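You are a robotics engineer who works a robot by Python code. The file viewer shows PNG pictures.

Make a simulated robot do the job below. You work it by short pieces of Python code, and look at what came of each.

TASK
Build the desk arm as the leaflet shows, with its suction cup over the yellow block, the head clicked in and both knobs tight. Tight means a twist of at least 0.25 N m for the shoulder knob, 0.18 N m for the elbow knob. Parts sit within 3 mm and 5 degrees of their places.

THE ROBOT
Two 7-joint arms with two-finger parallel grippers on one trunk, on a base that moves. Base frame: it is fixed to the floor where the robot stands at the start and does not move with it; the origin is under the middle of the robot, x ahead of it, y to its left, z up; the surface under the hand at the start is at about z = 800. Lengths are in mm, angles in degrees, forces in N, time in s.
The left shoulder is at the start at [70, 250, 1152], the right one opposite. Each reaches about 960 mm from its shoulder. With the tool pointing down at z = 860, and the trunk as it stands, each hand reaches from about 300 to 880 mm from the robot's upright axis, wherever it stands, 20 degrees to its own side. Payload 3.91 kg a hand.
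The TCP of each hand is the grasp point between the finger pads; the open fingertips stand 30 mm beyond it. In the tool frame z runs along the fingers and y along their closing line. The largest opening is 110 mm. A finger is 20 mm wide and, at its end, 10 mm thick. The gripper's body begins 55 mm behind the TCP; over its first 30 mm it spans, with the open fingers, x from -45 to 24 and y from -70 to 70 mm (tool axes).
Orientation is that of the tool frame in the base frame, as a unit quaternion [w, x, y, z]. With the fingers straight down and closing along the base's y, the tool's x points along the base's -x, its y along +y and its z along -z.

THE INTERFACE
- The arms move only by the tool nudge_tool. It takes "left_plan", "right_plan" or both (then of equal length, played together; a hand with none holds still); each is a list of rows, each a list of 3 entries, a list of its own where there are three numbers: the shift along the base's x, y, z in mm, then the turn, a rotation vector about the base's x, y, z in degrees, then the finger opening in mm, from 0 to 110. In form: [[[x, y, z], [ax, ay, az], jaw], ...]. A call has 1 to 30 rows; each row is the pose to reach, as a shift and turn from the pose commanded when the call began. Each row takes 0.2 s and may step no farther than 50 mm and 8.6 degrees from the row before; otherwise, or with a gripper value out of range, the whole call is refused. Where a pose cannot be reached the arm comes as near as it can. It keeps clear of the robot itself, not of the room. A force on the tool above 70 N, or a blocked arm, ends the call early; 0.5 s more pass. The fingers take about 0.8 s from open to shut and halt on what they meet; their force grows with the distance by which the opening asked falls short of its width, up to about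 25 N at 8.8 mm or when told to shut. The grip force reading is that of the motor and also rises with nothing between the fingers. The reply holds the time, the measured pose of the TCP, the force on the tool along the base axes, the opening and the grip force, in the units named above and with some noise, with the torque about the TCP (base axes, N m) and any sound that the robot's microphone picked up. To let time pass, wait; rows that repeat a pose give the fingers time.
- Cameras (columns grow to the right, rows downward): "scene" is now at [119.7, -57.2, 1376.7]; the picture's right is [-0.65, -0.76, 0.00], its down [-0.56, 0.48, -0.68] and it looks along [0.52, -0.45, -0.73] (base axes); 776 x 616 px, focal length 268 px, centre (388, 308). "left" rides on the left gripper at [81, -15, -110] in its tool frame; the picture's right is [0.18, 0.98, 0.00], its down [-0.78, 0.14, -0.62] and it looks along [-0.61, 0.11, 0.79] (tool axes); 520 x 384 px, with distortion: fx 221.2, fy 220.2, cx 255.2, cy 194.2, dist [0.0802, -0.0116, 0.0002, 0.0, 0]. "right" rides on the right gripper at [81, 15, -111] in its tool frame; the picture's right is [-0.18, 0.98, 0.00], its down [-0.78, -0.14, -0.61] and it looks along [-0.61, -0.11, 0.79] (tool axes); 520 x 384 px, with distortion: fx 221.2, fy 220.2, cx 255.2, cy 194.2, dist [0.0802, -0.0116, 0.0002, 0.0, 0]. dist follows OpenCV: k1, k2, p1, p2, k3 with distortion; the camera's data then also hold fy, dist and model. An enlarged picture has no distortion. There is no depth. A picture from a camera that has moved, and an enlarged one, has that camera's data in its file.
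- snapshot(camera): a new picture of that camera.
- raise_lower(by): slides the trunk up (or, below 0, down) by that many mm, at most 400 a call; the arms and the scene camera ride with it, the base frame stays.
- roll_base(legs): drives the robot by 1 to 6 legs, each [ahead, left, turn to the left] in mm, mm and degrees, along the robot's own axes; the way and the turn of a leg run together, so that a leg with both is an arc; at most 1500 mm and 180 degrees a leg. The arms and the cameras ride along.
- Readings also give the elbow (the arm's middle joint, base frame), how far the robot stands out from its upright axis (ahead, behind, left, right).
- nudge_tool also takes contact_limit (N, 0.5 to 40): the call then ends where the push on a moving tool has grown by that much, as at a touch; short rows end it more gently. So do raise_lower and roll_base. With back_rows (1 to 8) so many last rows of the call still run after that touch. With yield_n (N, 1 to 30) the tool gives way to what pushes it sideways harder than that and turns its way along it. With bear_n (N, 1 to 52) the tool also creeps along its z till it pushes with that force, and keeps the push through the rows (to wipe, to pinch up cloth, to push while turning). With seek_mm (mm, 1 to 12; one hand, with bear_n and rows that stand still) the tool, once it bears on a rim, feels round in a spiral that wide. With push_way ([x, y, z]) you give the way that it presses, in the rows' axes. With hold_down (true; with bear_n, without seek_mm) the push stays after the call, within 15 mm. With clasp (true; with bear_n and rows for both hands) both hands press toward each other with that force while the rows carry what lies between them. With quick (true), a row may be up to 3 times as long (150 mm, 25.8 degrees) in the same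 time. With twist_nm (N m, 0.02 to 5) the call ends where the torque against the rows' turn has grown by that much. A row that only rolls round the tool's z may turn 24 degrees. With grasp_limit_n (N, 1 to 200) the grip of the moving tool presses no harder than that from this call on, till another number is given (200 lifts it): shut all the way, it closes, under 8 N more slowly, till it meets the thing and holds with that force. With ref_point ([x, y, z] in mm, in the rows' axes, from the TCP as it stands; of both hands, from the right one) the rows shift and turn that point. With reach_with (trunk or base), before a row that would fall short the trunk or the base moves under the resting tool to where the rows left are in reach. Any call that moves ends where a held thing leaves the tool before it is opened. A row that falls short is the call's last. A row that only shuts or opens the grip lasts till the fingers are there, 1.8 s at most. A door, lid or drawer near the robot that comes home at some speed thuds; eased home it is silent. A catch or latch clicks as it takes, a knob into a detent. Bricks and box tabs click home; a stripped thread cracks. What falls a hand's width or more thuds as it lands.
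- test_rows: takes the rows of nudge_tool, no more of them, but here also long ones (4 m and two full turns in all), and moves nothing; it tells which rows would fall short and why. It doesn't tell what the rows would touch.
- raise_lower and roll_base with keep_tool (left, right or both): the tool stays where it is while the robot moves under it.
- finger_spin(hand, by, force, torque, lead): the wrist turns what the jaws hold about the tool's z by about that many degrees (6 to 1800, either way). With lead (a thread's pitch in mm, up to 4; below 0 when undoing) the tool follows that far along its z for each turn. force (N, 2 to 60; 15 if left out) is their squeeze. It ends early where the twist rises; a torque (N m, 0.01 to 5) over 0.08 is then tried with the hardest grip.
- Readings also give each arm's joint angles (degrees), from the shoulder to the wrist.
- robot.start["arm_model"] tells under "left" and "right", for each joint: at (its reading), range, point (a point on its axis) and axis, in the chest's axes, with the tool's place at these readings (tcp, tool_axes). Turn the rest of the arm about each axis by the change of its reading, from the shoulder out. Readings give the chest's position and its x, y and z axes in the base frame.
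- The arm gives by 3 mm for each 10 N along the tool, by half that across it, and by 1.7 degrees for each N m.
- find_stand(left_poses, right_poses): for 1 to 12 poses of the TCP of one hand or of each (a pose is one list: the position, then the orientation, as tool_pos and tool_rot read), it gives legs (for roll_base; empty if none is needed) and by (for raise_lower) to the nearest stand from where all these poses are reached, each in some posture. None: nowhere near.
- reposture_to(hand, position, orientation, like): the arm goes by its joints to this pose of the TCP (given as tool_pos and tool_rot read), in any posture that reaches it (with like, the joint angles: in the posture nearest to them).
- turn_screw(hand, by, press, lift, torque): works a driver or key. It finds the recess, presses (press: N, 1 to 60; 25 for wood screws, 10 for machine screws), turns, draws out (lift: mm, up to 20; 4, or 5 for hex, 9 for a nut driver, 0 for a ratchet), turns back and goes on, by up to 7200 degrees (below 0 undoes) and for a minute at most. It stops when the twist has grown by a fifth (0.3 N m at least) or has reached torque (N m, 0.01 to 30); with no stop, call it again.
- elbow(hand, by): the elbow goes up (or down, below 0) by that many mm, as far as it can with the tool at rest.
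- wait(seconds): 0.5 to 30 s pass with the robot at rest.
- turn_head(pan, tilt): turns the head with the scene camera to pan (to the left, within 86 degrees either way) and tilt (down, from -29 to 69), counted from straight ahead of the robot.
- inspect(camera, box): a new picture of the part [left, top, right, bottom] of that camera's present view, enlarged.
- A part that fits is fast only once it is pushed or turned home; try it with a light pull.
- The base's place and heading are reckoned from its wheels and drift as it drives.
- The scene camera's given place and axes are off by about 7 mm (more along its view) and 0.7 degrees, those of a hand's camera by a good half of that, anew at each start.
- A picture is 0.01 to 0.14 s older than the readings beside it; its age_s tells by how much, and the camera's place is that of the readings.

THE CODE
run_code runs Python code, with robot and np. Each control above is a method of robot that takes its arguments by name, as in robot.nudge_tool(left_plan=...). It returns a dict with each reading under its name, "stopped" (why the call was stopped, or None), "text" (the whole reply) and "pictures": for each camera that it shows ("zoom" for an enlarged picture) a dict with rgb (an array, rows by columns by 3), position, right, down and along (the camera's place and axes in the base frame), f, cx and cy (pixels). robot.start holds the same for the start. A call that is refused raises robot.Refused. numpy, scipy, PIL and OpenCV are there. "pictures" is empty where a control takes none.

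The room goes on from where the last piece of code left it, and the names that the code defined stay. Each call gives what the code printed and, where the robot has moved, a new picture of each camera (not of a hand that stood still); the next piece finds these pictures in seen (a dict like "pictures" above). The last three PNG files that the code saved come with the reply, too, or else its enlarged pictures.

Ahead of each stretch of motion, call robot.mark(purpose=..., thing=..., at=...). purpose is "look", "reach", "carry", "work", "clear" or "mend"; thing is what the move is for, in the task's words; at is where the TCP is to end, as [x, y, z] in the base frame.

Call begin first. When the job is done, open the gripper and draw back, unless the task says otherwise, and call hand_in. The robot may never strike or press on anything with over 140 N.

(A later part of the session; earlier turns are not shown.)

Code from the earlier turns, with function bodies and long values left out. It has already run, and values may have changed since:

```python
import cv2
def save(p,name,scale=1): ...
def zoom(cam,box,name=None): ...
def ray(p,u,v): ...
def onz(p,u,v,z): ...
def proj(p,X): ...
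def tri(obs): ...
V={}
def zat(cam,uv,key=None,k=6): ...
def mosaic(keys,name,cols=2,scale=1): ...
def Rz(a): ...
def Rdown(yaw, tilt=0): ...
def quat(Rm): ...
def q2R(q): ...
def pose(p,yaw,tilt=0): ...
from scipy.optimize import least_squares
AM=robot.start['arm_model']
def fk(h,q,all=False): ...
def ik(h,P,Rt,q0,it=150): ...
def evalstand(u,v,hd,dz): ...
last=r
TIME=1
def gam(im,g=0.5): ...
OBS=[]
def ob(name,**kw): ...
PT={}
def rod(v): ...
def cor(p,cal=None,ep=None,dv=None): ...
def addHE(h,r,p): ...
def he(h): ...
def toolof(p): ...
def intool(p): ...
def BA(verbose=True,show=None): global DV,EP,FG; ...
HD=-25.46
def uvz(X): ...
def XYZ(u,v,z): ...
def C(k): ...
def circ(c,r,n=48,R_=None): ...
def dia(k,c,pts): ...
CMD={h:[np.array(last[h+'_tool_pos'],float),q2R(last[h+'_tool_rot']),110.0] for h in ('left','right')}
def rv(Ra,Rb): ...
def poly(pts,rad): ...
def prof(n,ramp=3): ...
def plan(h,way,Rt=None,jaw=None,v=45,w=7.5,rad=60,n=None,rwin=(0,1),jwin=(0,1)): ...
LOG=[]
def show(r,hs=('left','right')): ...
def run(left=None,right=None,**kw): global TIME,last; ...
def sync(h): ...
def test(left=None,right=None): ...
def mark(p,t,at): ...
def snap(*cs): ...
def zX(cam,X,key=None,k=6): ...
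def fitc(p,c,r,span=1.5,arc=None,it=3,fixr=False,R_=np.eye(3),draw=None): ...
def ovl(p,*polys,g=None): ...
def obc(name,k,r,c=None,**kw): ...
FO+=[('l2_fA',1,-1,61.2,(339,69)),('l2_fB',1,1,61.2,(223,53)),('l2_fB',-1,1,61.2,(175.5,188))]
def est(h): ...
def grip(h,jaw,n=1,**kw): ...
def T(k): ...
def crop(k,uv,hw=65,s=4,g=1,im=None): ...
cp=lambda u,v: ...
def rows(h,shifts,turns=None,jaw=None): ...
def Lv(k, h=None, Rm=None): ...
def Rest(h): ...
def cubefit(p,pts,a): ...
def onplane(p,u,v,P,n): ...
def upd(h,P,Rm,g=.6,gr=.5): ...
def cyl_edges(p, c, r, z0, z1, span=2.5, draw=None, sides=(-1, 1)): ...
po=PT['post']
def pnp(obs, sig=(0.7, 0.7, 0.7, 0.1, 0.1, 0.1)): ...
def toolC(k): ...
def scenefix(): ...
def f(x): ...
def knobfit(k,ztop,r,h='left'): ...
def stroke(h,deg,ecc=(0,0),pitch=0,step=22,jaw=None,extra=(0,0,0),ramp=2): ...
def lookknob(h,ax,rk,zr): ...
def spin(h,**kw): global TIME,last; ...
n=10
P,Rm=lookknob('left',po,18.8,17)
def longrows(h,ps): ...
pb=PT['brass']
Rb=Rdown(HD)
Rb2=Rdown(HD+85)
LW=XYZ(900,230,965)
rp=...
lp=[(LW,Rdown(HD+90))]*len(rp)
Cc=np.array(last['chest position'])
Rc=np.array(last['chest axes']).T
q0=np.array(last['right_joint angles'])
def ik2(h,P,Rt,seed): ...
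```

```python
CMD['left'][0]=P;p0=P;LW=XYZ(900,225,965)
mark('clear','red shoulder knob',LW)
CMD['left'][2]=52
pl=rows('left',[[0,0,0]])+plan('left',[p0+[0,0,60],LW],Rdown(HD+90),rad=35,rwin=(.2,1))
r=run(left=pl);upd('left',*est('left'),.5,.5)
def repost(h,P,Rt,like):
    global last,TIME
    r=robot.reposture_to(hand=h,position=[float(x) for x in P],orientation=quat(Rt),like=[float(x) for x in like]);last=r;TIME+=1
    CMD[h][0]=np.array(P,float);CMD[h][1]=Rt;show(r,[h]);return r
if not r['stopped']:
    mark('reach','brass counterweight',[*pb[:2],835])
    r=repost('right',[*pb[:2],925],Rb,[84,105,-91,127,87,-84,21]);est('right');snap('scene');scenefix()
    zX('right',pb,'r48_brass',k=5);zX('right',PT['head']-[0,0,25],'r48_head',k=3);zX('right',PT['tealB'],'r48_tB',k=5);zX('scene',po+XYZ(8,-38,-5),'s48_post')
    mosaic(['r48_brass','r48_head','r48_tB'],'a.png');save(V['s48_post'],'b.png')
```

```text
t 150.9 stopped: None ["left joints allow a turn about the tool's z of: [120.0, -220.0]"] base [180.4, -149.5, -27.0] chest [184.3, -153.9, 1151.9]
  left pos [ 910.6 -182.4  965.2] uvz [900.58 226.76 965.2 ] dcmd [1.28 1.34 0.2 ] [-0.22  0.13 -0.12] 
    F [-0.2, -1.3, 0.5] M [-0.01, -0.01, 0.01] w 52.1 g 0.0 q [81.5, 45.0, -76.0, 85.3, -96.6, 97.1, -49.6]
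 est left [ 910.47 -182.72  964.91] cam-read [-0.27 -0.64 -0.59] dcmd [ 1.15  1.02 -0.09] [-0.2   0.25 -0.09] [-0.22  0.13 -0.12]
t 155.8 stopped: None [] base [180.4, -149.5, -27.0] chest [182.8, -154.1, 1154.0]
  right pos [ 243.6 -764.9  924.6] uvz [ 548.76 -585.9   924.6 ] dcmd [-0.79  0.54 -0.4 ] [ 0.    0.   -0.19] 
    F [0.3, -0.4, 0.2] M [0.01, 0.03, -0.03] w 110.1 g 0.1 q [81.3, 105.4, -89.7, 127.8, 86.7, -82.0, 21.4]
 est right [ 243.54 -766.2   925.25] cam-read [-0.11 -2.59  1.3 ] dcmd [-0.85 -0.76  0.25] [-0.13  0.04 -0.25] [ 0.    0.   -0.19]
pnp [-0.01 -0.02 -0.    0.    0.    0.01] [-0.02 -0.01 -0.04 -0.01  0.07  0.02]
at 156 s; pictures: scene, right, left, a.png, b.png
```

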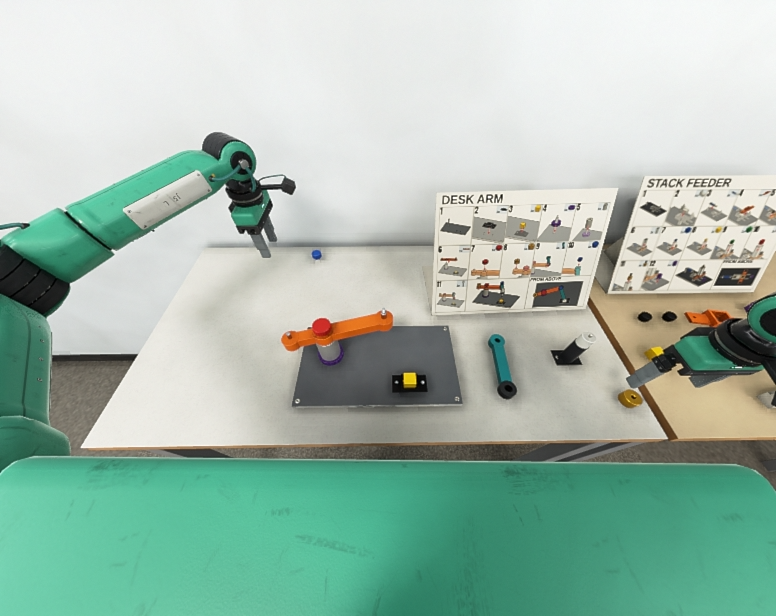

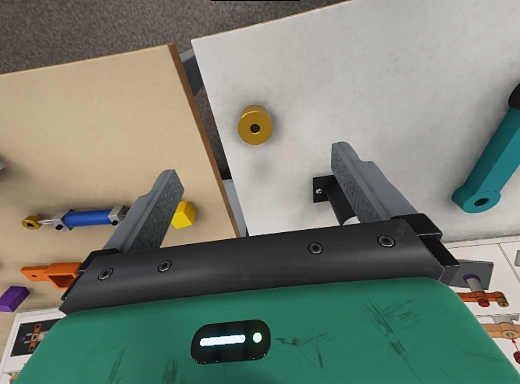

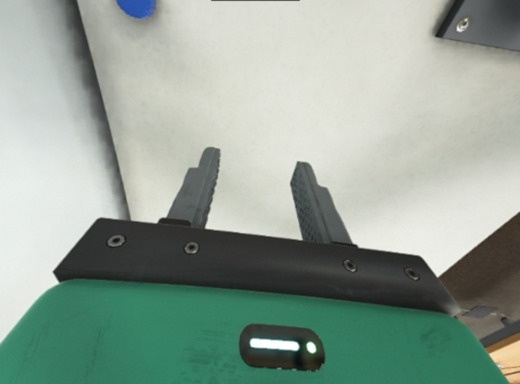

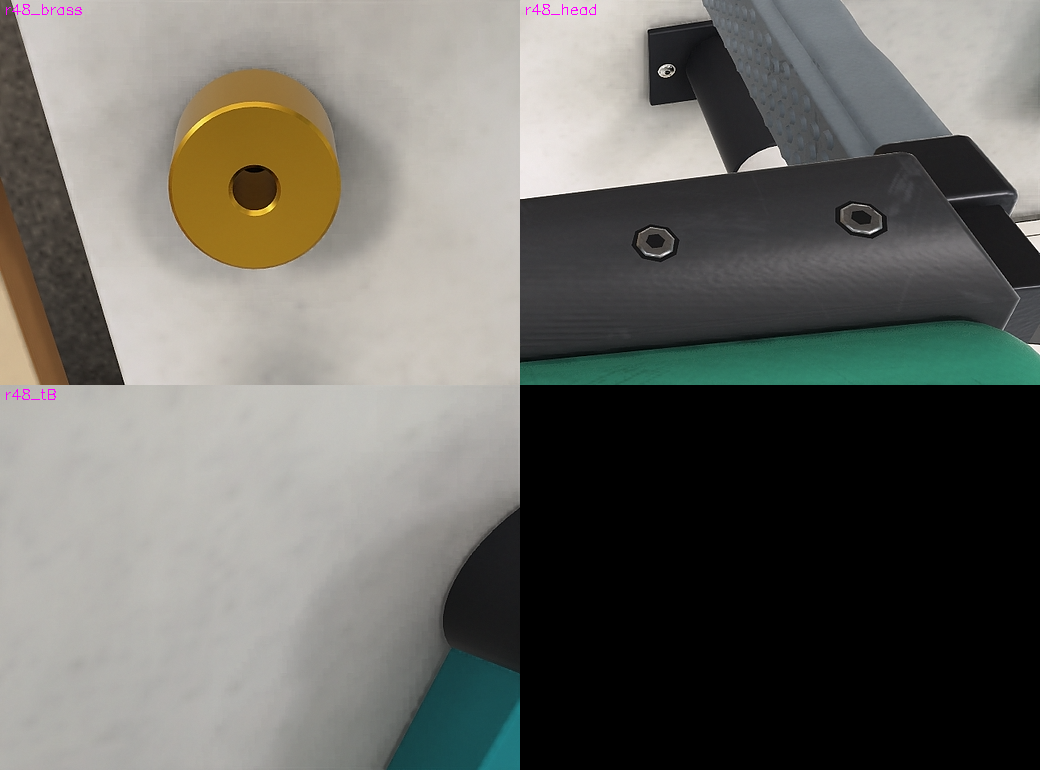

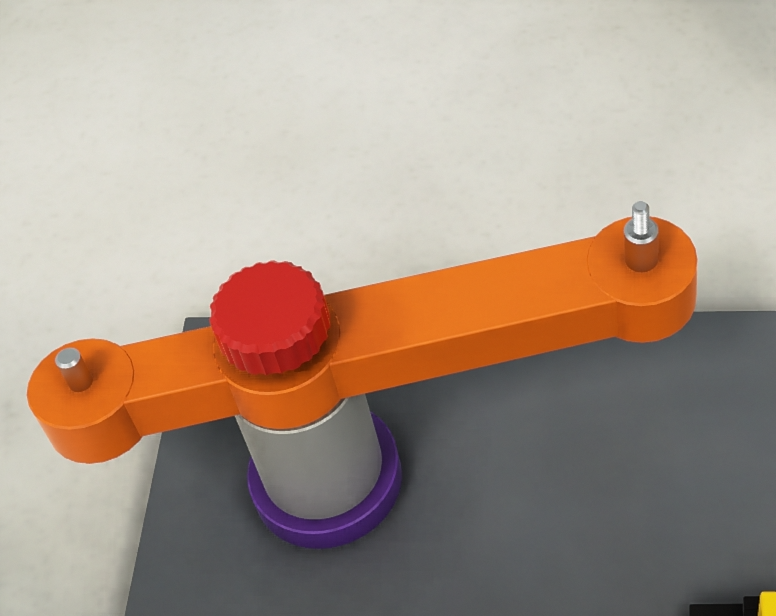

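```python
ob('brass',r48_brass=(254.5,190.5));zX('right',PT['tealA'],'r48_tA',k=5);obc('tealA','r48_tA',7.5,span=1.2)
BA(False,['brass','tealA','tealB','head','post','blue']);print(DV[('right',48)])
Pt,Rt=toolC('r48_brass');print(uvz(Pt));upd('right',Pt,Rest('right'),.7,.5)
pb=PT['brass']
r=run(right=plan('right',[[*pb[:2],834.5]],Rb,54,v=22,jwin=(0,.7)))
if not r['stopped']:
    P,Rm=est('right');k=f'r{TIME}_brass';zX('right',pb,k,k=2.5);kb0=k
    p=T(k);im=p['rgb'].copy();c=fitc(p,[0,0,P[2]-819.8],17,span=3,draw=im);print(c);V['x']=dict(p,rgb=im)
    w=last['right_width'];zat('right',proj(T(f'r{TIME}_full'),[0,-w/2,30]),'r49_fA');zat('right',proj(T(f'r{TIME}_full'),[0,w/2,30]),'r49_fB')
    mosaic(['x','r48_tA*','r49_fA','r49_fB'],'a.png')
```

```text
tealA r48_tA [ 480.54 -603.17  819.57] d 15.08 e 0.08 [327.57 195.22]
scene [  2.    -1.53 -11.43   0.22  -0.17  -0.45] [0.86 0.97 0.73 0.08 0.08 0.07]
left [-1.24 -1.04  2.45  0.39 -0.04  0.24] [0.25 0.32 0.5  0.08 0.08 0.05]
right [ 1.48 -2.15 -0.12  0.16  0.   -0.01] [0.29 0.41 0.57 0.11 0.08 0.07]
ep [ 2.13 -1.88  0.58] fg [ 9.83  0.94 29.89] [0.09 0.16 0.36] cost 52.4077791431231
rms 0.4557288077310737 [(('red', 's1_left'), [-2.3, -1.2])] finger [ 0.2 -0.2  0.2  1.8 -2.2  0.4 -0.6  1.2  0.6  0.2 -1.2 -0.4 -0.2  0.6 -0.2 -0.8 -1.  -1.   0.8 -0.6  0.8 -0.8]
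blue [ 983.23 -301.15  820.26] uv 1017.2 150.8 [0.81 0.41 0.91]
brass [ 244.17 -765.56  821.14] uv 549.6 -586.2 [0.5  0.75 1.2 ]
head [ 375.67 -729.89  903.91] uv 653.0 -497.5 [0.45 0.58 0.93]
post [ 625.08 -227.35  928.05] uv 662.1 63.4 [0.28 0.28 0.57]
tealA [ 480.09 -602.15  819.47] uv 692.3 -337.3 [0.41 0.4  0.74]
tealB [ 375.29 -542.47  820.42] uv 572.0 -328.5 [0.39 0.59 1.08]
[ 0.28 -0.14 -0.04  0.02  0.05 -0.06]
[ 549.67 -587.87  925.81]
t 157.5 stopped: None ["right joints allow a turn about the tool's z of: [150.0, -190.0]"] base [180.4, -149.5, -27.0] chest [182.9, -154.2, 1154.0]
  right pos [ 244.3 -765.5  834.5] uvz [ 549.65 -586.14  834.5 ] dcmd [ 0.13  0.06 -0.  ] [ 0.06 -0.25 -0.08] 
    F [-0.3, -0.2, 0.3] M [-0.04, -0.03, 0.03] w 53.9 g 0.1 q [73.4, 101.3, -98.3, 124.4, 78.3, -67.7, 24.0]
 est right [ 244.55 -765.85  834.18] cam-read [ 0.5  -0.71 -0.63] dcmd [ 0.38 -0.3  -0.32] [ 0.04 -0.14 -0.3 ] [ 0.06 -0.25 -0.08]
(array([-0.38,  0.98, 14.38]), np.float64(16.62745818188651), np.float64(0.1491600780970952))
at 158 s; pictures: scene, right, a.png
```

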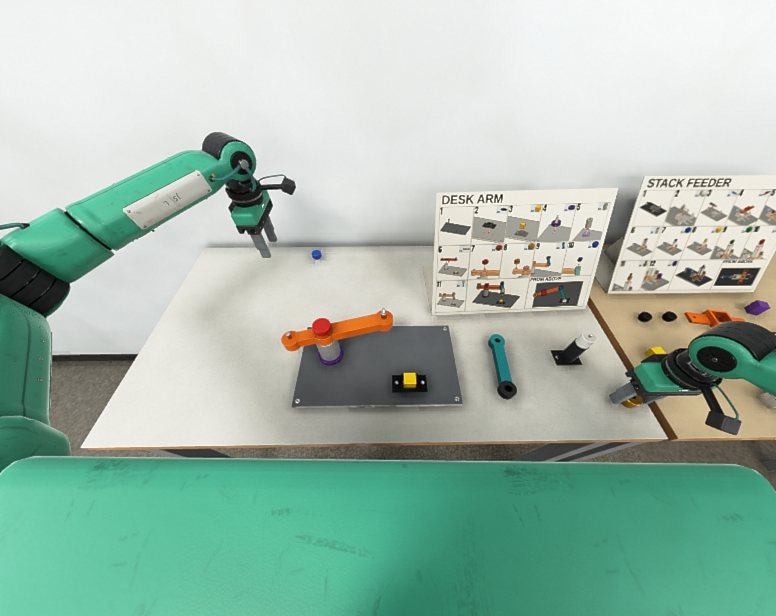

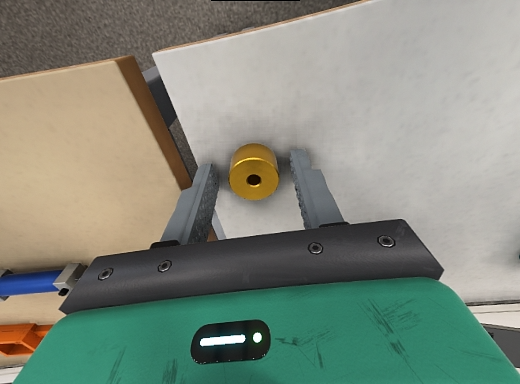

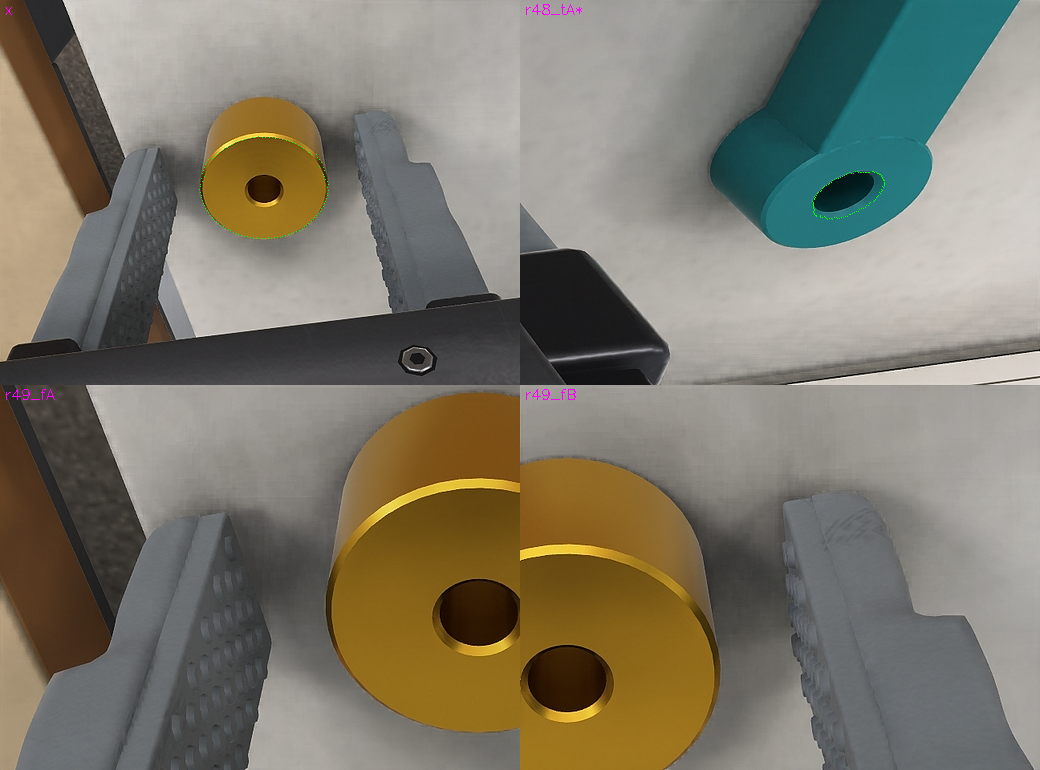

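```python
ob('brass',r49_brass=(264.5,190.7));FO+=[('r49_fA',1,-1,53.9,(228,126)),('r49_fA',-1,-1,53.9,(272,256)),('r49_fB',1,1,53.9,(262,117))]
BA(False,['brass','tealA','tealB','head','post'])
q=C('s48_post');ZT=914.3
TP=onz(q,67.5,356,ZT+15.2);EPn=onz(q,640.5,206.5,ZT+30.2);print(uvz(TP),uvz(EPn))
grip('right',0,2);upd('right',*est('right'),.4,.4);zpick=CMD['right'][0][2]
p0=CMD['right'][0];hv=np.r_[TP[:2],969]
pl=plan('right',[p0+XYZ(0,0,165),XYZ(625,-330,1012),XYZ(640,60,1008),hv+[0,0,34],hv],Rb2,rad=60,rwin=(.12,.92))
t=robot.test_rows(right_plan=pl)['text'];print(t,len(pl))
if t.startswith('every'):
    mark('carry','brass counterweight onto the tail pin',[*hv[:2],948.5]);r=run(right=pl);P,Rm=est('right');snap('scene');scenefix()
    zX('right',TP+[0,0,5],'r51_br',k=3.5);zX('scene',TP+XYZ(0,0,10),'s51_tail');zX('right',PT['sFL'],'r51_fl');zX('right',PT['sNL'],'r51_nl');zX('right',po+[0,0,7],'r51_red',k=3.5)
    mosaic(['r51_br','r51_red','r51_fl','r51_nl'],'a.png');save(V['s51_tail'],'b.png')
```

```text
scene [  1.95  -1.55 -11.33   0.21  -0.17  -0.45] [0.86 0.96 0.73 0.08 0.08 0.06]
left [-1.24 -1.02  2.55  0.39 -0.04  0.24] [0.25 0.32 0.47 0.08 0.08 0.05]
right [ 1.45 -2.07 -0.03  0.18  0.   -0.01] [0.26 0.39 0.55 0.11 0.08 0.06]
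ep [ 2.15 -1.86  0.58] fg [ 9.8   0.9  29.87] [0.08 0.14 0.36] cost 53.587712452656916
rms 0.45433055650313653 [(('red', 's1_left'), [-2.3, -1.2])] finger [ 0.2  0.   0.4  1.6 -2.4  0.4 -0.4  1.   1.   0.  -0.8 -0.8 -0.2  0.4 -0.  -1.4 -0.8 -0.8  0.6 -0.4  0.8 -1.  -0.8  0.  -0.   1.6  0.  -0. ]
brass [ 244.25 -765.17  821.39] uv 549.5 -585.9 [0.48 0.64 1.08]
head [ 375.72 -729.78  903.89] uv 652.9 -497.4 [0.44 0.56 0.88]
post [ 625.1  -227.33  928.04] uv 662.1 63.5 [0.27 0.27 0.57]
tealA [ 480.1  -602.03  819.54] uv 692.3 -337.2 [0.4  0.37 0.71]
tealB [ 375.34 -542.39  820.42] uv 572.1 -328.4 [0.38 0.58 1.06]
[647.06 128.86 929.5 ] [695.92 -61.71 944.5 ]
t 158.6 stopped: None ["right joints allow a turn about the tool's z of: [150.0, -190.0]"] base [180.4, -149.5, -27.0] chest [182.9, -154.2, 1154.0]
  right pos [ 244.4 -764.3  834.3] uvz [ 549.22 -585.01  834.3 ] dcmd [ 0.23  1.26 -0.2 ] [ 0.11 -0.03  0.28] 
    F [-0.3, -0.7, 0.7] M [-0.04, 0.03, 0.01] w 33.3 g 24.6 q [73.3, 101.3, -98.1, 124.5, 78.3, -67.8, 23.7]
 est right [ 243.9  -764.84  834.49] cam-read [-0.99 -1.07  0.37] dcmd [-0.27  0.72 -0.01] [ 0.06 -0.06  0.14] [ 0.11 -0.03  0.28]
every row is in reach 23
t 164.4 stopped: None ["right joints allow a turn about the tool's z of: [160.0, -180.0]"] base [180.4, -149.5, -27.0] chest [185.8, -153.0, 1151.8]
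  right pos [ 638.9 -161.2  968.9] uvz [646.15 129.11 968.9 ] dcmd [-0.72  0.61 -0.1 ] [-0.11  0.2  -0.05] 
    F [0.3, 1.0, -1.4] M [0.02, 0.01, -0.03] w 33.3 g 25.0 q [87.5, -8.8, -86.3, 92.6, 87.6, -94.4, 15.0]
 est right [ 639.13 -161.45  969.19] cam-read [ 0.46 -0.5   0.58] dcmd [-0.49  0.36  0.19] [-0.21  0.03 -0.19] [-0.11  0.2  -0.05]
pnp [-0.03  0.01 -0.08  0.    0.    0.01] [-0.02 -0.01 -0.04  0.14  0.05 -0.15]
at 164 s; pictures: scene, right, a.png, b.png
```

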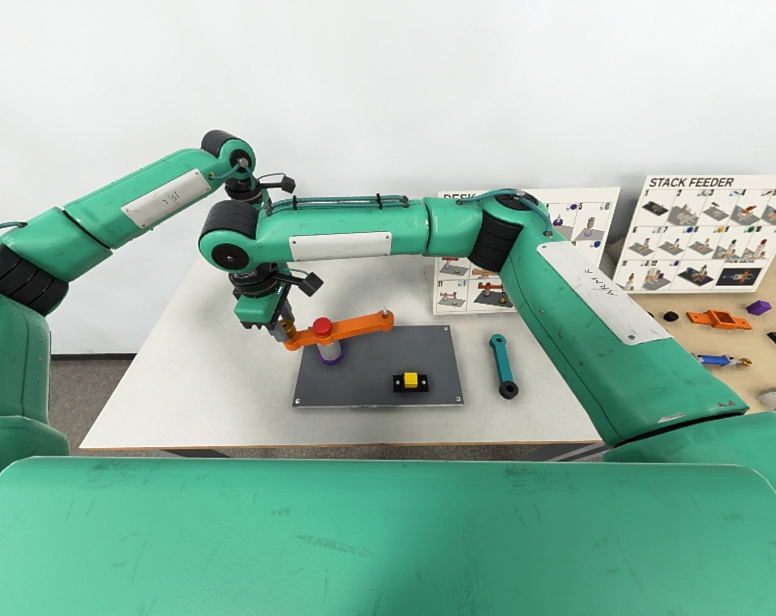

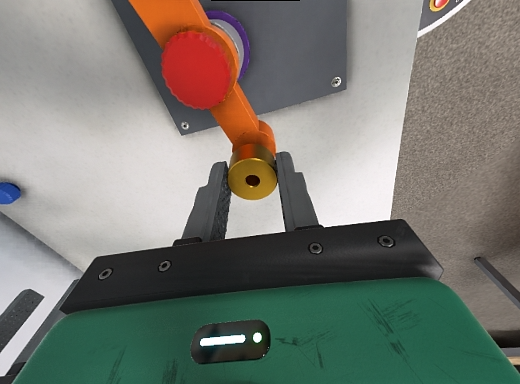

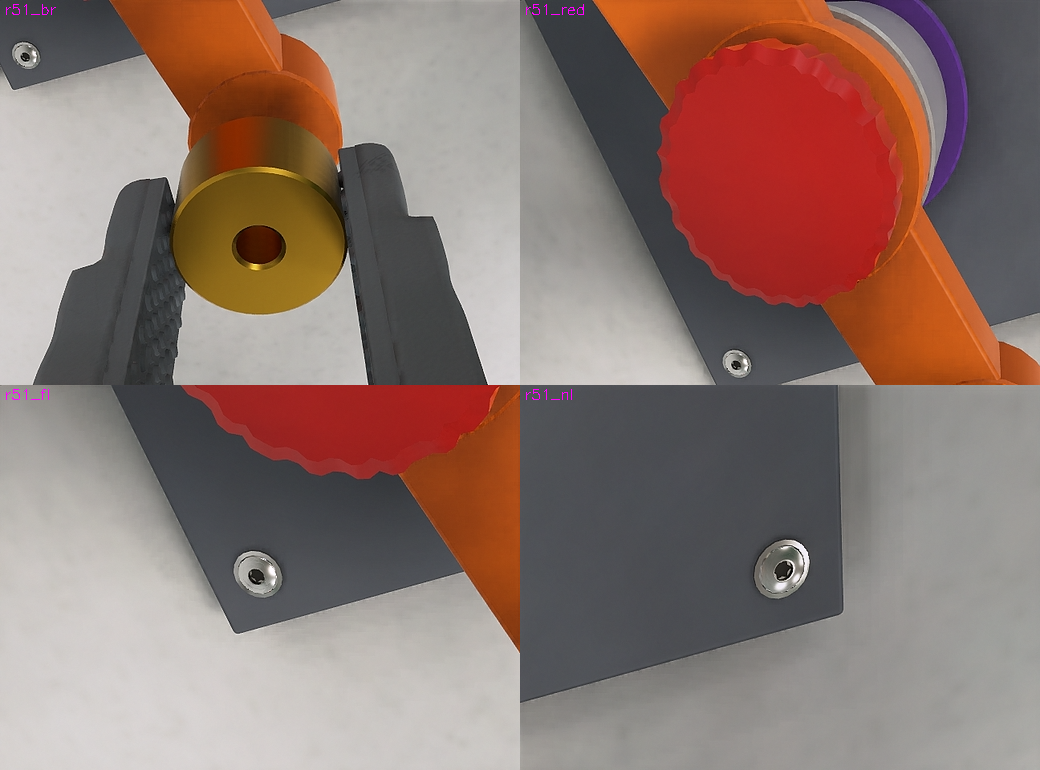

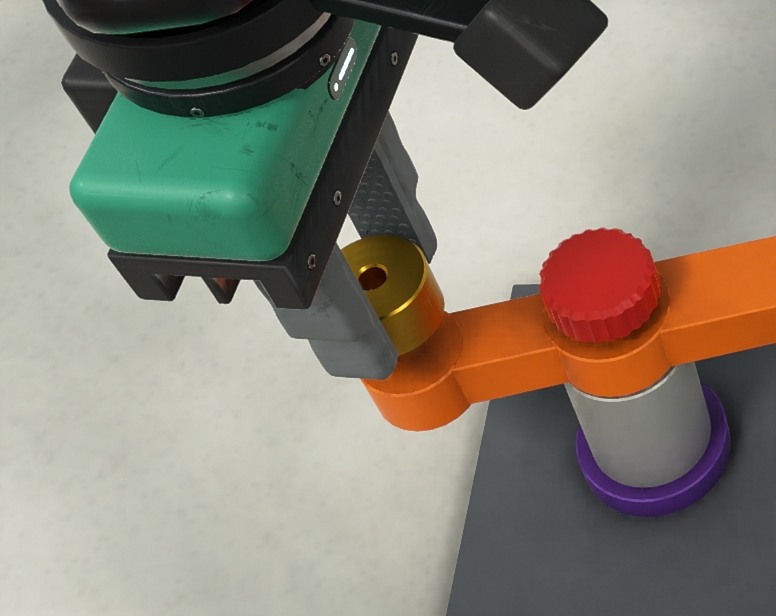

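```python
pnp([('r51_fl',PT['sFL'],(256,191)),('r51_nl',PT['sNL'],(264,186))]);Pt,Rt=toolC('r51_fl');print(uvz(Pt),rv(Rb2,Rt))
ob('sFL',r51_fl=(256,191));ob('sNL',r51_nl=(264,186))
Hh,e=tri([(C('r51_br'),259,248.5),(C('s51_tail'),372,276.5)]);print('hole',uvz(Hh),e)
p=C('r51_br');im=p['rgb'].copy();q=C('s48_post');im2=q['rgb'].copy()
for z in (913,914,915):
    c=fitc(p,np.r_[TP[:2],z],18,span=1.5,arc=(160,330),draw=im);d=fitc(q,np.r_[TP[:2],z],18,span=1.5,arc=(-20,200),draw=im2);print(z,uvz(c[0]),c[1],uvz(d[0]),d[1])
X,e=tri([(p,*proj(p,c[0])),(q,*proj(q,d[0]))]);print('disc',uvz(X),e)
print('pin edges',cyl_edges(q,X,4,918,927,span=1.5,draw=im2))
p2=C('r51_red');c2=fitc(p2,np.r_[po[:2],934],18.8,span=2);d2=fitc(q,np.r_[po[:2],934],18.8,span=2);print('red',uvz(tri([(p2,*proj(p2,c2[0])),(q,*proj(q,d2[0]))])[0]))
save(im,'a.png',2);save(crop('s48_post',(100,385),hw=100,s=3,im=im2),'b.png')
```

```text
pnp [-0.05 -0.05  0.65 -0.02  0.03 -0.07] [ 0.35  0.24 -0.32 -0.23]
[646.88 129.25 968.97] [-0.21 -0.   -0.12]
hole [646.63 128.17 957.41] [0.23 0.23]
913 [645.71 129.32 913.  ] 18.28111564979221 [646.66 128.76 913.  ] 17.947745605829713
914 [645.57 128.82 914.  ] 18.170432849004964 [646.04 128.34 914.  ] 17.910336323764938
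915 [645.95 127.87 915.  ] 17.47426807327198 [645.42 127.93 915.  ] 17.87613605740626
disc [646.08 128.37 913.94] [0.01 0.01]
pin edges (array([1.5 , 0.07]), array([-0.56,  0.83]))
red [661.63  63.61 935.9 ]
at 164 s; pictures: a.png, b.png
```

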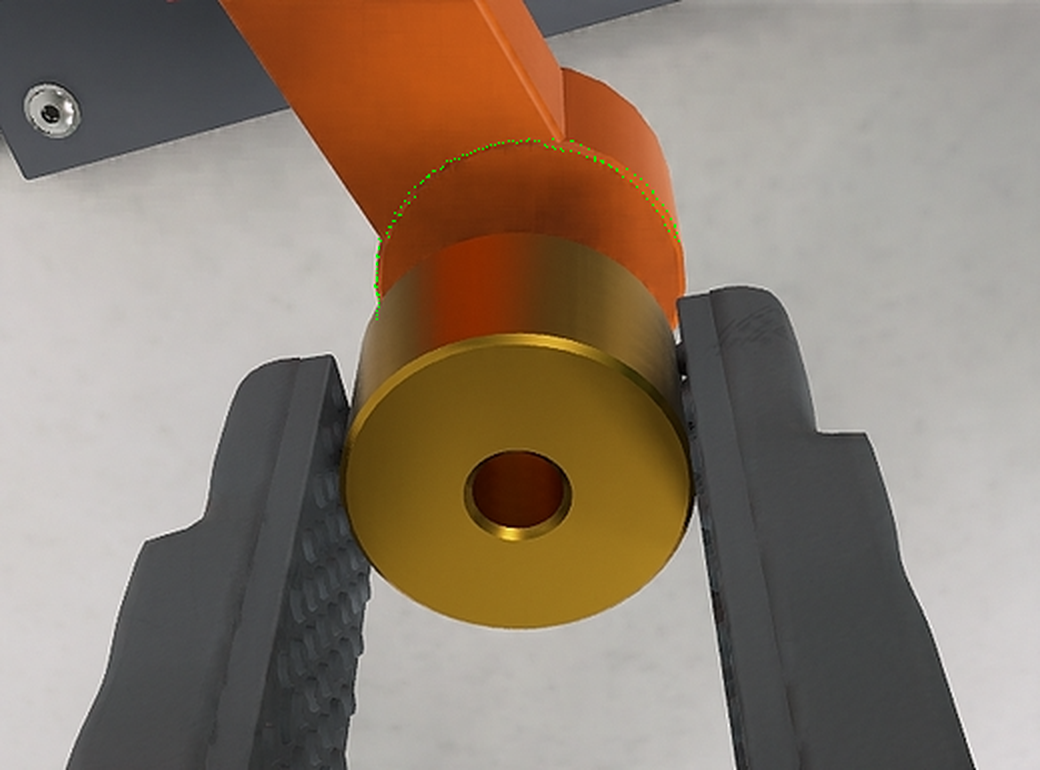

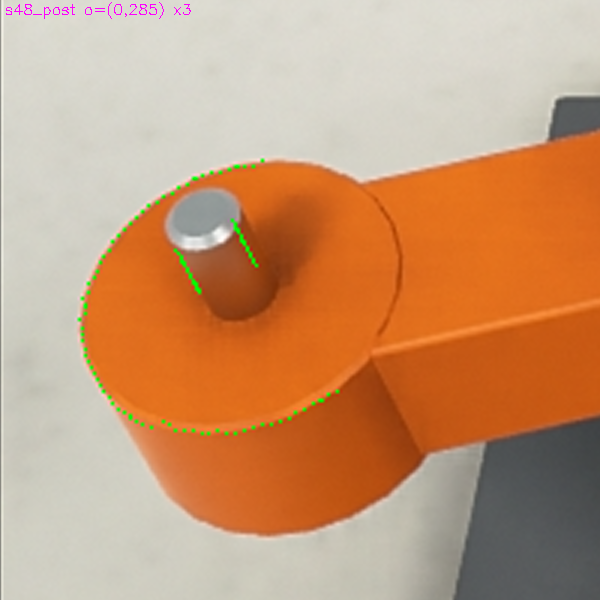

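```python
off=XYZ(-.7,.3,0);zs=[1,3,5,7.5,10.5,14,17,19,20.5,21.5]
r=run(right=rows('right',[off+[0,0,-z] for z in zs]),contact_limit=10);P,Rm=est('right');snap('scene')
zX('right',TP+[0,0,0],'r52_br',k=3.5);zX('scene',TP+XYZ(0,0,0),'s52_tail');save(V['r52_br'],'a.png');save(crop('s52_tail',(395,320),hw=100,s=3),'b.png')
```

```text
t 167.2 stopped: stopped in row 10 (right hand): the force on the tool changed by as much as was asked; the commanded pose now lies on the row's line, as far along as the tool got ["right joints allow a turn about the tool's z of: [160.0, -180.0]", "stopped in row 10 (right hand): the force on the tool changed by as much as was asked; the commanded pose now lies on the row's line, as far along as the tool got"] base [180.4, -149.5, -27.0] chest [185.5, -152.6, 1150.9]
  right pos [ 638.7 -161.3  950.1] uvz [646.01 128.93 950.1 ] dcmd [-0.42 -0.06  2.6 ] [-0.17  0.3  -0.05] 
    F [-2.2, -3.4, 0.5] M [-0.01, 0.03, -0.01] w 33.3 g 24.8 q [85.9, -8.9, -87.8, 92.6, 86.0, -93.3, 15.0]
 est right [ 638.5  -160.67  950.29] cam-read [-0.4   1.26  0.38] dcmd [-0.2   0.63  0.19] [-0.04 -0.15 -0.1 ] [0. 0. 0.]
at 167 s; pictures: scene, right, a.png, b.png
```

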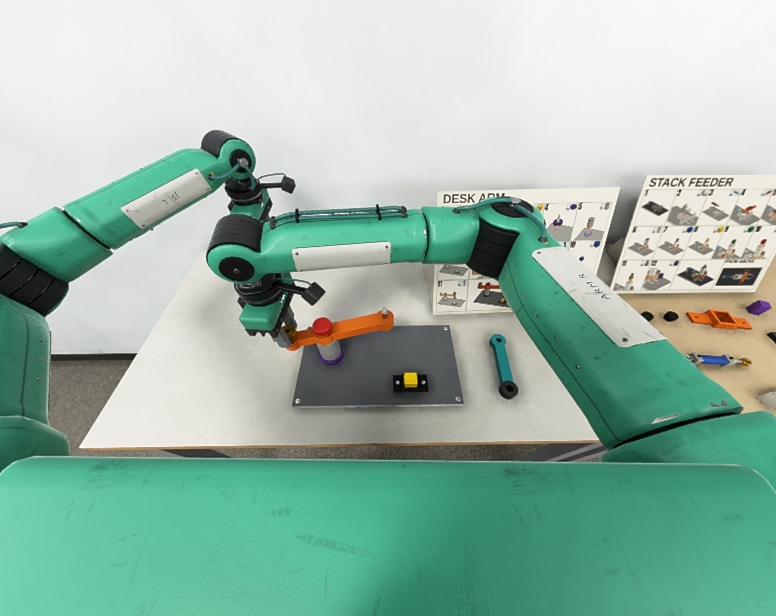

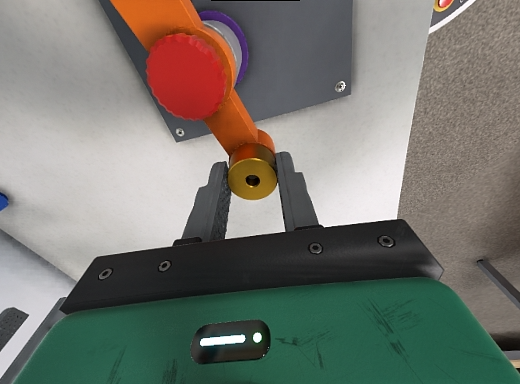

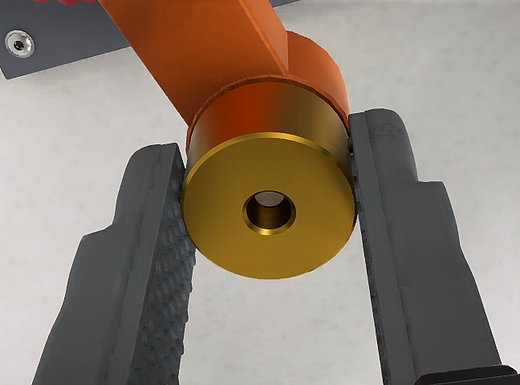

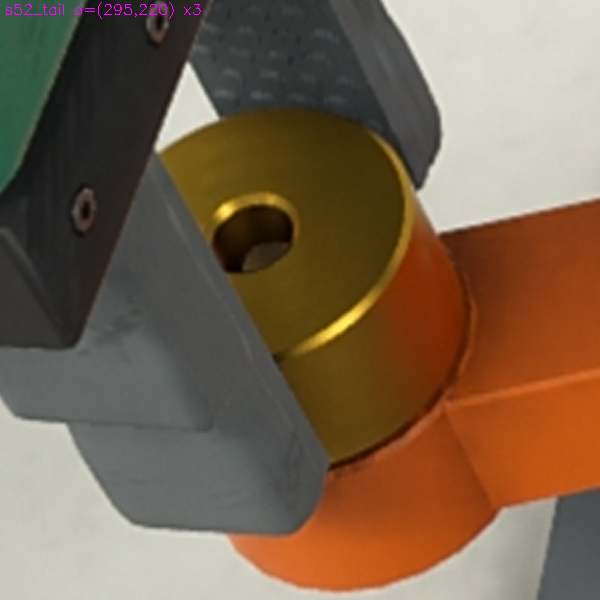

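```python
CMD['right'][0]=P;p0=P
mark('clear','brass counterweight',p0+[0,0,45])
r=run(right=rows('right',[[0,0,z] for z in (0,8,22,36,45)],jaw=54));upd('right',*est('right'),.4,.4)
tA,tB=PT['tealA'],PT['tealB'];d=uvz(tA-tB);ta=np.degrees(np.arctan2(d[1],d[0]));Rta=Rdown(HD+ta);print(ta,np.linalg.norm(d[:2]))
pl=plan('right',[XYZ(680,-150,1003),[*tA[:2],950],[*tA[:2],862]],Rta,54,rad=60,rwin=(0,.9))
t=robot.test_rows(right_plan=pl)['text'];print(t,len(pl))
if t.startswith('every'):
    mark('reach','teal forearm',[*tA[:2],833.5]);r=run(right=pl);P,Rm=est('right');snap('scene');scenefix()
    zX('right',tA,'r54_tA',k=3.5);obc('tealA','r54_tA',17.7,span=2,arc=(-100,60));obc('tealA','r54_tA',7.5,c=onz(C('r54_tA'),*OBS[-1][2:],819.5),span=.6);zX('scene',po+XYZ(8,-38,-5),'s54_post');zX('right',PT['sFR'],'r54_fr');zX('right',PT['hscrew'],'r54_hs',k=3)
    mosaic(['r54_tA*','r54_fr','r54_hs'],'a.png');save(V['s54_post'],'b.png')
```

```text
t 169.6 stopped: None ["right joints allow a turn about the tool's z of: [160.0, -180.0]"] base [180.4, -149.5, -27.0] chest [185.9, -152.1, 1151.0]
  right pos [ 638.1 -160.7  994.9] uvz [645.21 129.21 994.9 ] dcmd [-0.4  -0.03 -0.39] [ 0.06 -0.1  -0.  ] 
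    F [-0.4, -0.5, -0.2] M [0.01, 0.02, 0.0] w 54.2 g 0.1 q [89.0, -9.0, -83.8, 92.6, 89.2, -96.5, 15.2]
 est right [ 637.59 -160.89  994.8 ] cam-read [-1.03 -0.37 -0.2 ] dcmd [-0.91 -0.22 -0.49] [-0.08 -0.23 -0.04] [ 0.06 -0.1  -0.  ]
-4.192054194614427 120.5514783608403
every row is in reach 16
t 173.9 stopped: None ["right joints allow a turn about the tool's z of: [110.0, -240.0]"] base [180.4, -149.5, -27.0] chest [184.3, -153.5, 1151.3]
  right pos [ 481.1 -603.   863.2] uvz [ 693.6  -337.62  863.2 ] dcmd [ 1.   -0.97  1.2 ] [-0.36 -0.02  0.33] 
    F [-0.9, 0.1, -1.2] M [0.02, 0.0, 0.02] w 54.2 g 0.1 q [73.2, 59.6, -86.3, 122.2, 76.5, -85.5, 65.4]
 est right [ 480.43 -602.83  863.11] cam-read [-1.34  0.34 -0.19] dcmd [ 0.33 -0.8   1.11] [-0.44  0.03  0.29] [-0.36 -0.02  0.33]
pnp [-0.01 -0.03 -0.09  0.    0.    0.  ] [-0.07  0.02  0.    0.02  0.07 -0.06]
tealA r54_tA [ 479.07 -601.56  819.54] d 36.05 e 0.04 [258.23 187.37]
tealA r54_tA [ 479.5  -601.88  819.5 ] d 15.22 e 0.04 [258.32 189.44]
at 174 s; pictures: scene, right, a.png, b.png
```

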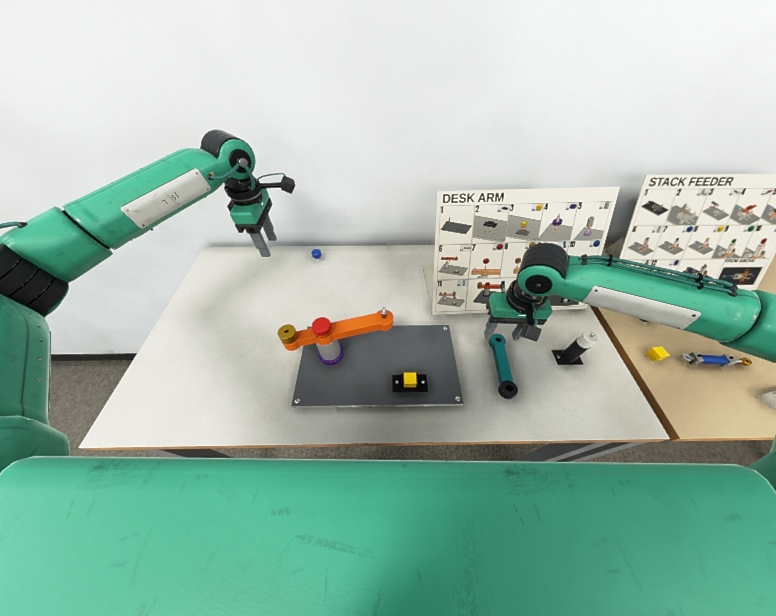

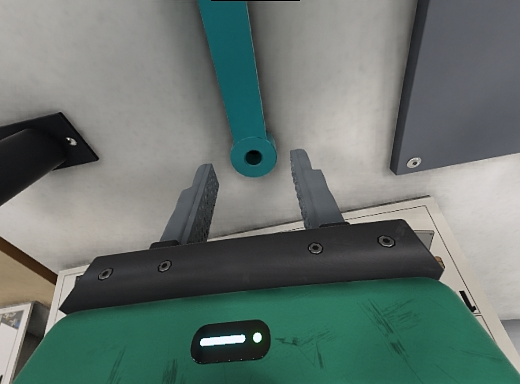

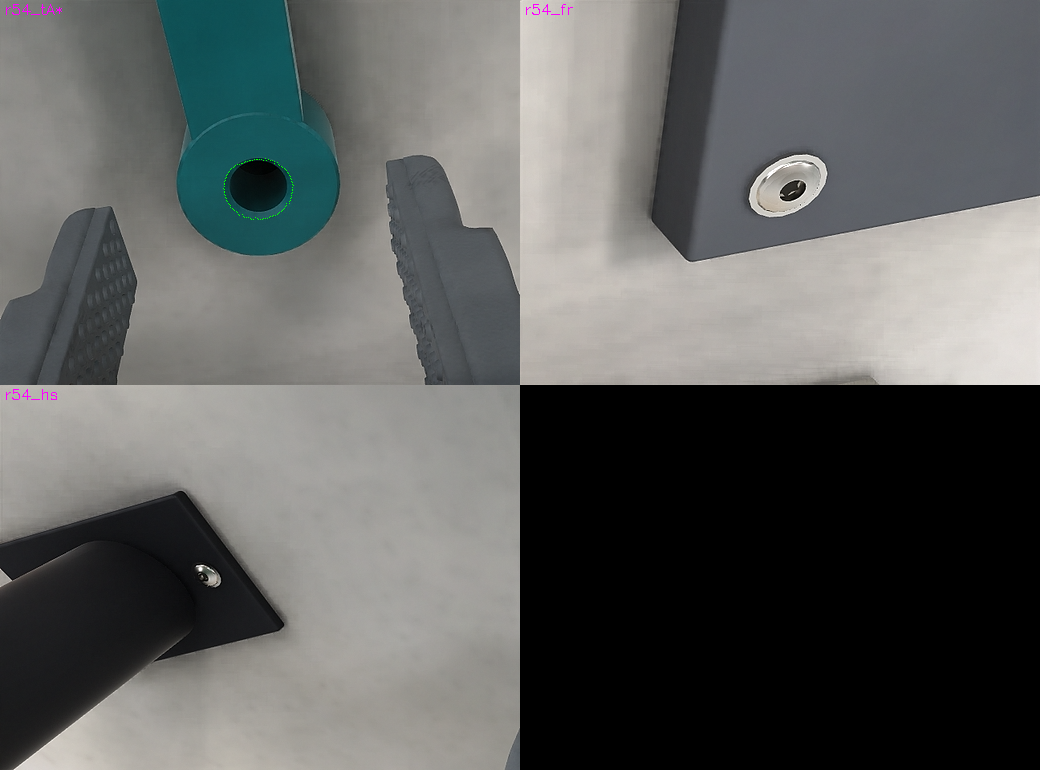

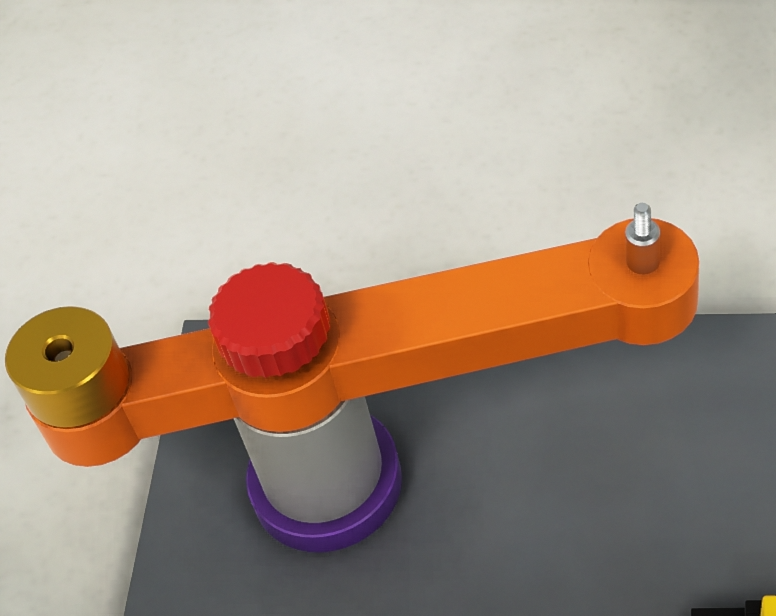

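```python
ob('sFR',r54_fr=(272,190.5));ob('hscrew',r54_hs=(203,191))
BA(False,['tealA','tealB','head','post','hscrew']);print(DV[('right',54)])
Pt,Rt=toolC('r54_fr');print(uvz(Pt));upd('right',Pt,Rest('right'),.75,.7)
tA=PT['tealA']
r=run(right=plan('right',[[*tA[:2],833.3]],Rta,v=10))
if not r['stopped']:
    grip('right',0,2);P,Rm=est('right');upd('right',P,Rm,.4,.4);Ppick,Rpick=P,Rm;snap('scene');scenefix()
    zX('right',tA,'r56_tA',k=3.5);p=T('r56_tA');im=p['rgb'].copy();c=fitc(p,[0,0,P[2]-819],18,span=2.5,draw=im);print(c);V['x']=dict(p,rgb=im)
    zat('right',(230,45),'r56_bar',k=3.5);zX('scene',tB+XYZ(40,0,0),'s56_tB');q=C('s56_tB');im=gam(q['rgb'],.6);c=fitc(q,tB,17.8,span=2,draw=im,arc=(200,380));print(uvz(c[0]),c[1:])
    mosaic(['x','r56_bar'],'a.png');save(im,'b.png')
```

```text
scene [  1.74  -1.62 -11.37   0.21  -0.15  -0.46] [0.84 0.95 0.7  0.08 0.08 0.06]
left [-1.23 -0.98  2.62  0.41 -0.04  0.24] [0.25 0.32 0.46 0.08 0.08 0.05]
right [ 1.38 -2.04  0.26  0.19  0.02  0.01] [0.25 0.38 0.52 0.1  0.08 0.06]
ep [ 2.11 -1.77  0.58] fg [ 9.78  0.85 29.86] [0.08 0.14 0.36] cost 56.32744599819655
rms 0.45078025857638654 [(('red', 's1_left'), [-2.4, -1.1])] finger [ 0.4  0.2  0.6  1.6 -2.6  0.4 -0.6  0.8  0.4  0.  -1.4 -0.8  0.2  0.2  0.2 -1.6 -0.4 -0.6  0.2 -0.4  0.4 -1.2 -0.8 -0.  -0.   1.8 -0.  -0.2]
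head [ 375.58 -729.57  904.16] uv 652.7 -497.3 [0.42 0.54 0.85]
hscrew [ 385.41 -708.54  805.46] uv 652.6 -474.1 [0.4  0.54 0.82]
post [ 625.08 -227.29  928.03] uv 662.1 63.5 [0.27 0.26 0.56]
tealA [ 479.96 -601.95  819.72] uv 692.1 -337.2 [0.38 0.34 0.67]
tealB [ 375.23 -542.3   820.6 ] uv 571.9 -328.3 [0.36 0.56 1.05]
[ 0.16  0.27  0.89 -0.03  0.01  0.04]
[ 693.08 -337.91  862.52]
t 175.2 stopped: None ["right joints allow a turn about the tool's z of: [110.0, -240.0]"] base [180.4, -149.5, -27.0] chest [184.2, -153.5, 1151.3]
  right pos [ 481.2 -600.2  831.2] uvz [ 692.48 -335.05  831.2 ] dcmd [ 1.24  1.75 -2.1 ] [ 0.19 -0.17 -0.14] 
    F [0.1, 0.0, -0.5] M [0.03, 0.02, -0.02] w 54.2 g 0.1 q [70.2, 58.9, -87.4, 120.8, 73.5, -82.6, 65.7]
t 176.0 stopped: None ["right joints allow a turn about the tool's z of: [110.0, -240.0]"] base [180.4, -149.5, -27.0] chest [184.2, -153.5, 1151.3]
  right pos [ 481.2 -600.2  831.2] uvz [ 692.48 -335.05  831.2 ] dcmd [ 1.24  1.75 -2.1 ] [ 0.22 -0.06 -0.14] 
    F [-0.6, -0.2, -0.8] M [0.0, -0.01, -0.07] w 35.0 g 25.2 q [70.1, 58.9, -87.4, 120.7, 73.6, -82.6, 65.6]
 est right [ 480.99 -600.86  832.27] cam-read [-0.41 -1.31  2.14] dcmd [ 1.03  1.09 -1.03] [ 0.01 -0.1  -0.28] [ 0.22 -0.06 -0.14]
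pnp [-0.03 -0.01 -0.17 -0.   -0.    0.  ] [-0.11  0.02  0.05  0.09  0.06 -0.13]
(array([ 0.71,  0.05, 13.27]), np.float64(17.72824854740175), np.float64(0.11512634977785652))
[ 571.46 -328.34  820.42] (np.float64(17.79325269454362), np.float64(0.05328955313595429))
at 176 s; pictures: scene, right, a.png, b.png
```

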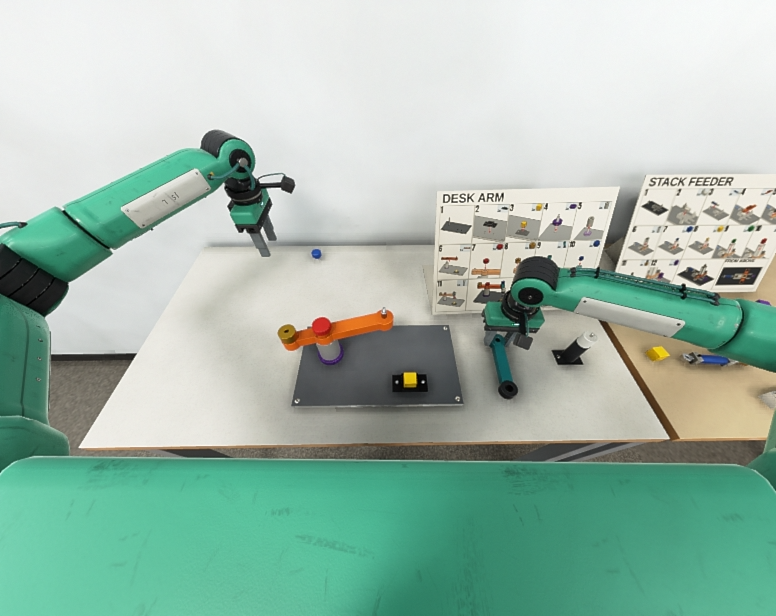

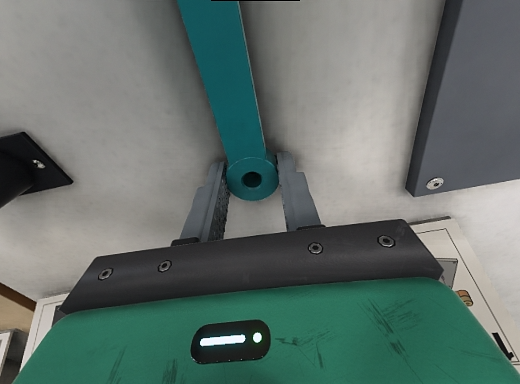

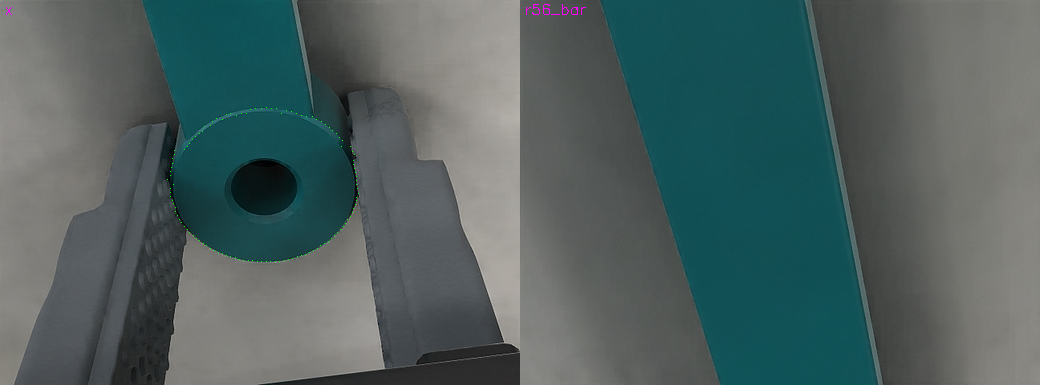

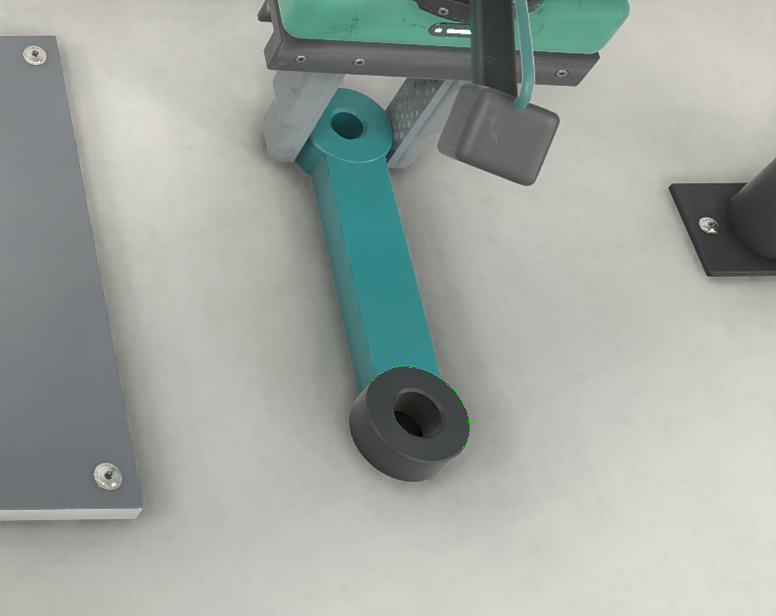

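```python
q=C('s54_post');c=fitc(q,XYZ(695,-62,914),20,span=2,arc=(200,380));EL=c[0];print(uvz(EL),uvz(onz(q,642.5,208,945.5)))
q=C('s16_pins');BK=np.mean([onz(q,u,v,841.3) for u,v in [(349,251),(419,250.5),(424.5,318),(353,319)]],0);print('block',uvz(BK))
d=uvz(EL-BK);TA=np.degrees(np.arctan2(d[1],d[0]));print(TA,np.hypot(d[0],d[1]))
Rt2=Rdown(HD+TA);p0=CMD['right'][0];hv=np.r_[(EL-Rt2@[.9,0,0])[:2],982]
pl=plan('right',[p0+[0,0,175],hv+[0,0,30],hv],Rt2,rad=80,v=36,rwin=(.2,.9))
t=robot.test_rows(right_plan=pl)['text'];print(t,len(pl))
if t.startswith('every'):
    mark('carry','teal forearm onto the elbow pin',[*hv[:2],947]);r=run(right=pl);P,Rm=est('right');snap('scene','left');scenefix()
    zX('right',EL+[0,0,35],'r57_tA',k=3.5);zat('right',(230,45),'r57_bar',k=3.5);zX('right',PT['sFR'],'r57_fr');zX('right',PT['sFL'],'r57_fl');zX('scene',XYZ(645,-90,965),'s57_t')
    mosaic(['r57_tA','r57_bar','r57_fr','r57_fl'],'a.png');save(gam(V['s57_t']['rgb'],.7),'b.png')
```

```text
[695.21 -61.81 914.  ] [695.15 -61.86 945.5 ]
block [ 588.07 -115.68  841.3 ]
26.694510591094165 119.92799441653717
every row is in reach 16
t 180.4 stopped: None ["right joints allow a turn about the tool's z of: [110.0, -230.0]"] base [180.4, -149.5, -27.0] chest [185.6, -153.9, 1149.7]
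  right pos [ 605.8 -352.4  984.3] uvz [698.46 -57.76 984.3 ] dcmd [3.77 2.25 2.3 ] [ 0.12 -0.23 -0.2 ] 
    F [0.9, -1.3, -0.3] M [-0.04, -0.05, -0.03] w 35.0 g 24.9 q [86.7, 18.5, -82.8, 110.5, 88.8, -96.7, 63.9]
 est right [ 605.81 -353.98  983.44] cam-read [ 0.03 -3.16 -1.71] dcmd [3.79 0.66 1.44] [-0.03 -0.17 -0.34] [ 0.12 -0.23 -0.2 ]
pnp [-0.02 -0.01 -0.11  0.   -0.    0.  ] [-0.07  0.02 -0.01  0.05  0.08 -0.09]
at 180 s; pictures: scene, right, a.png, b.png
```

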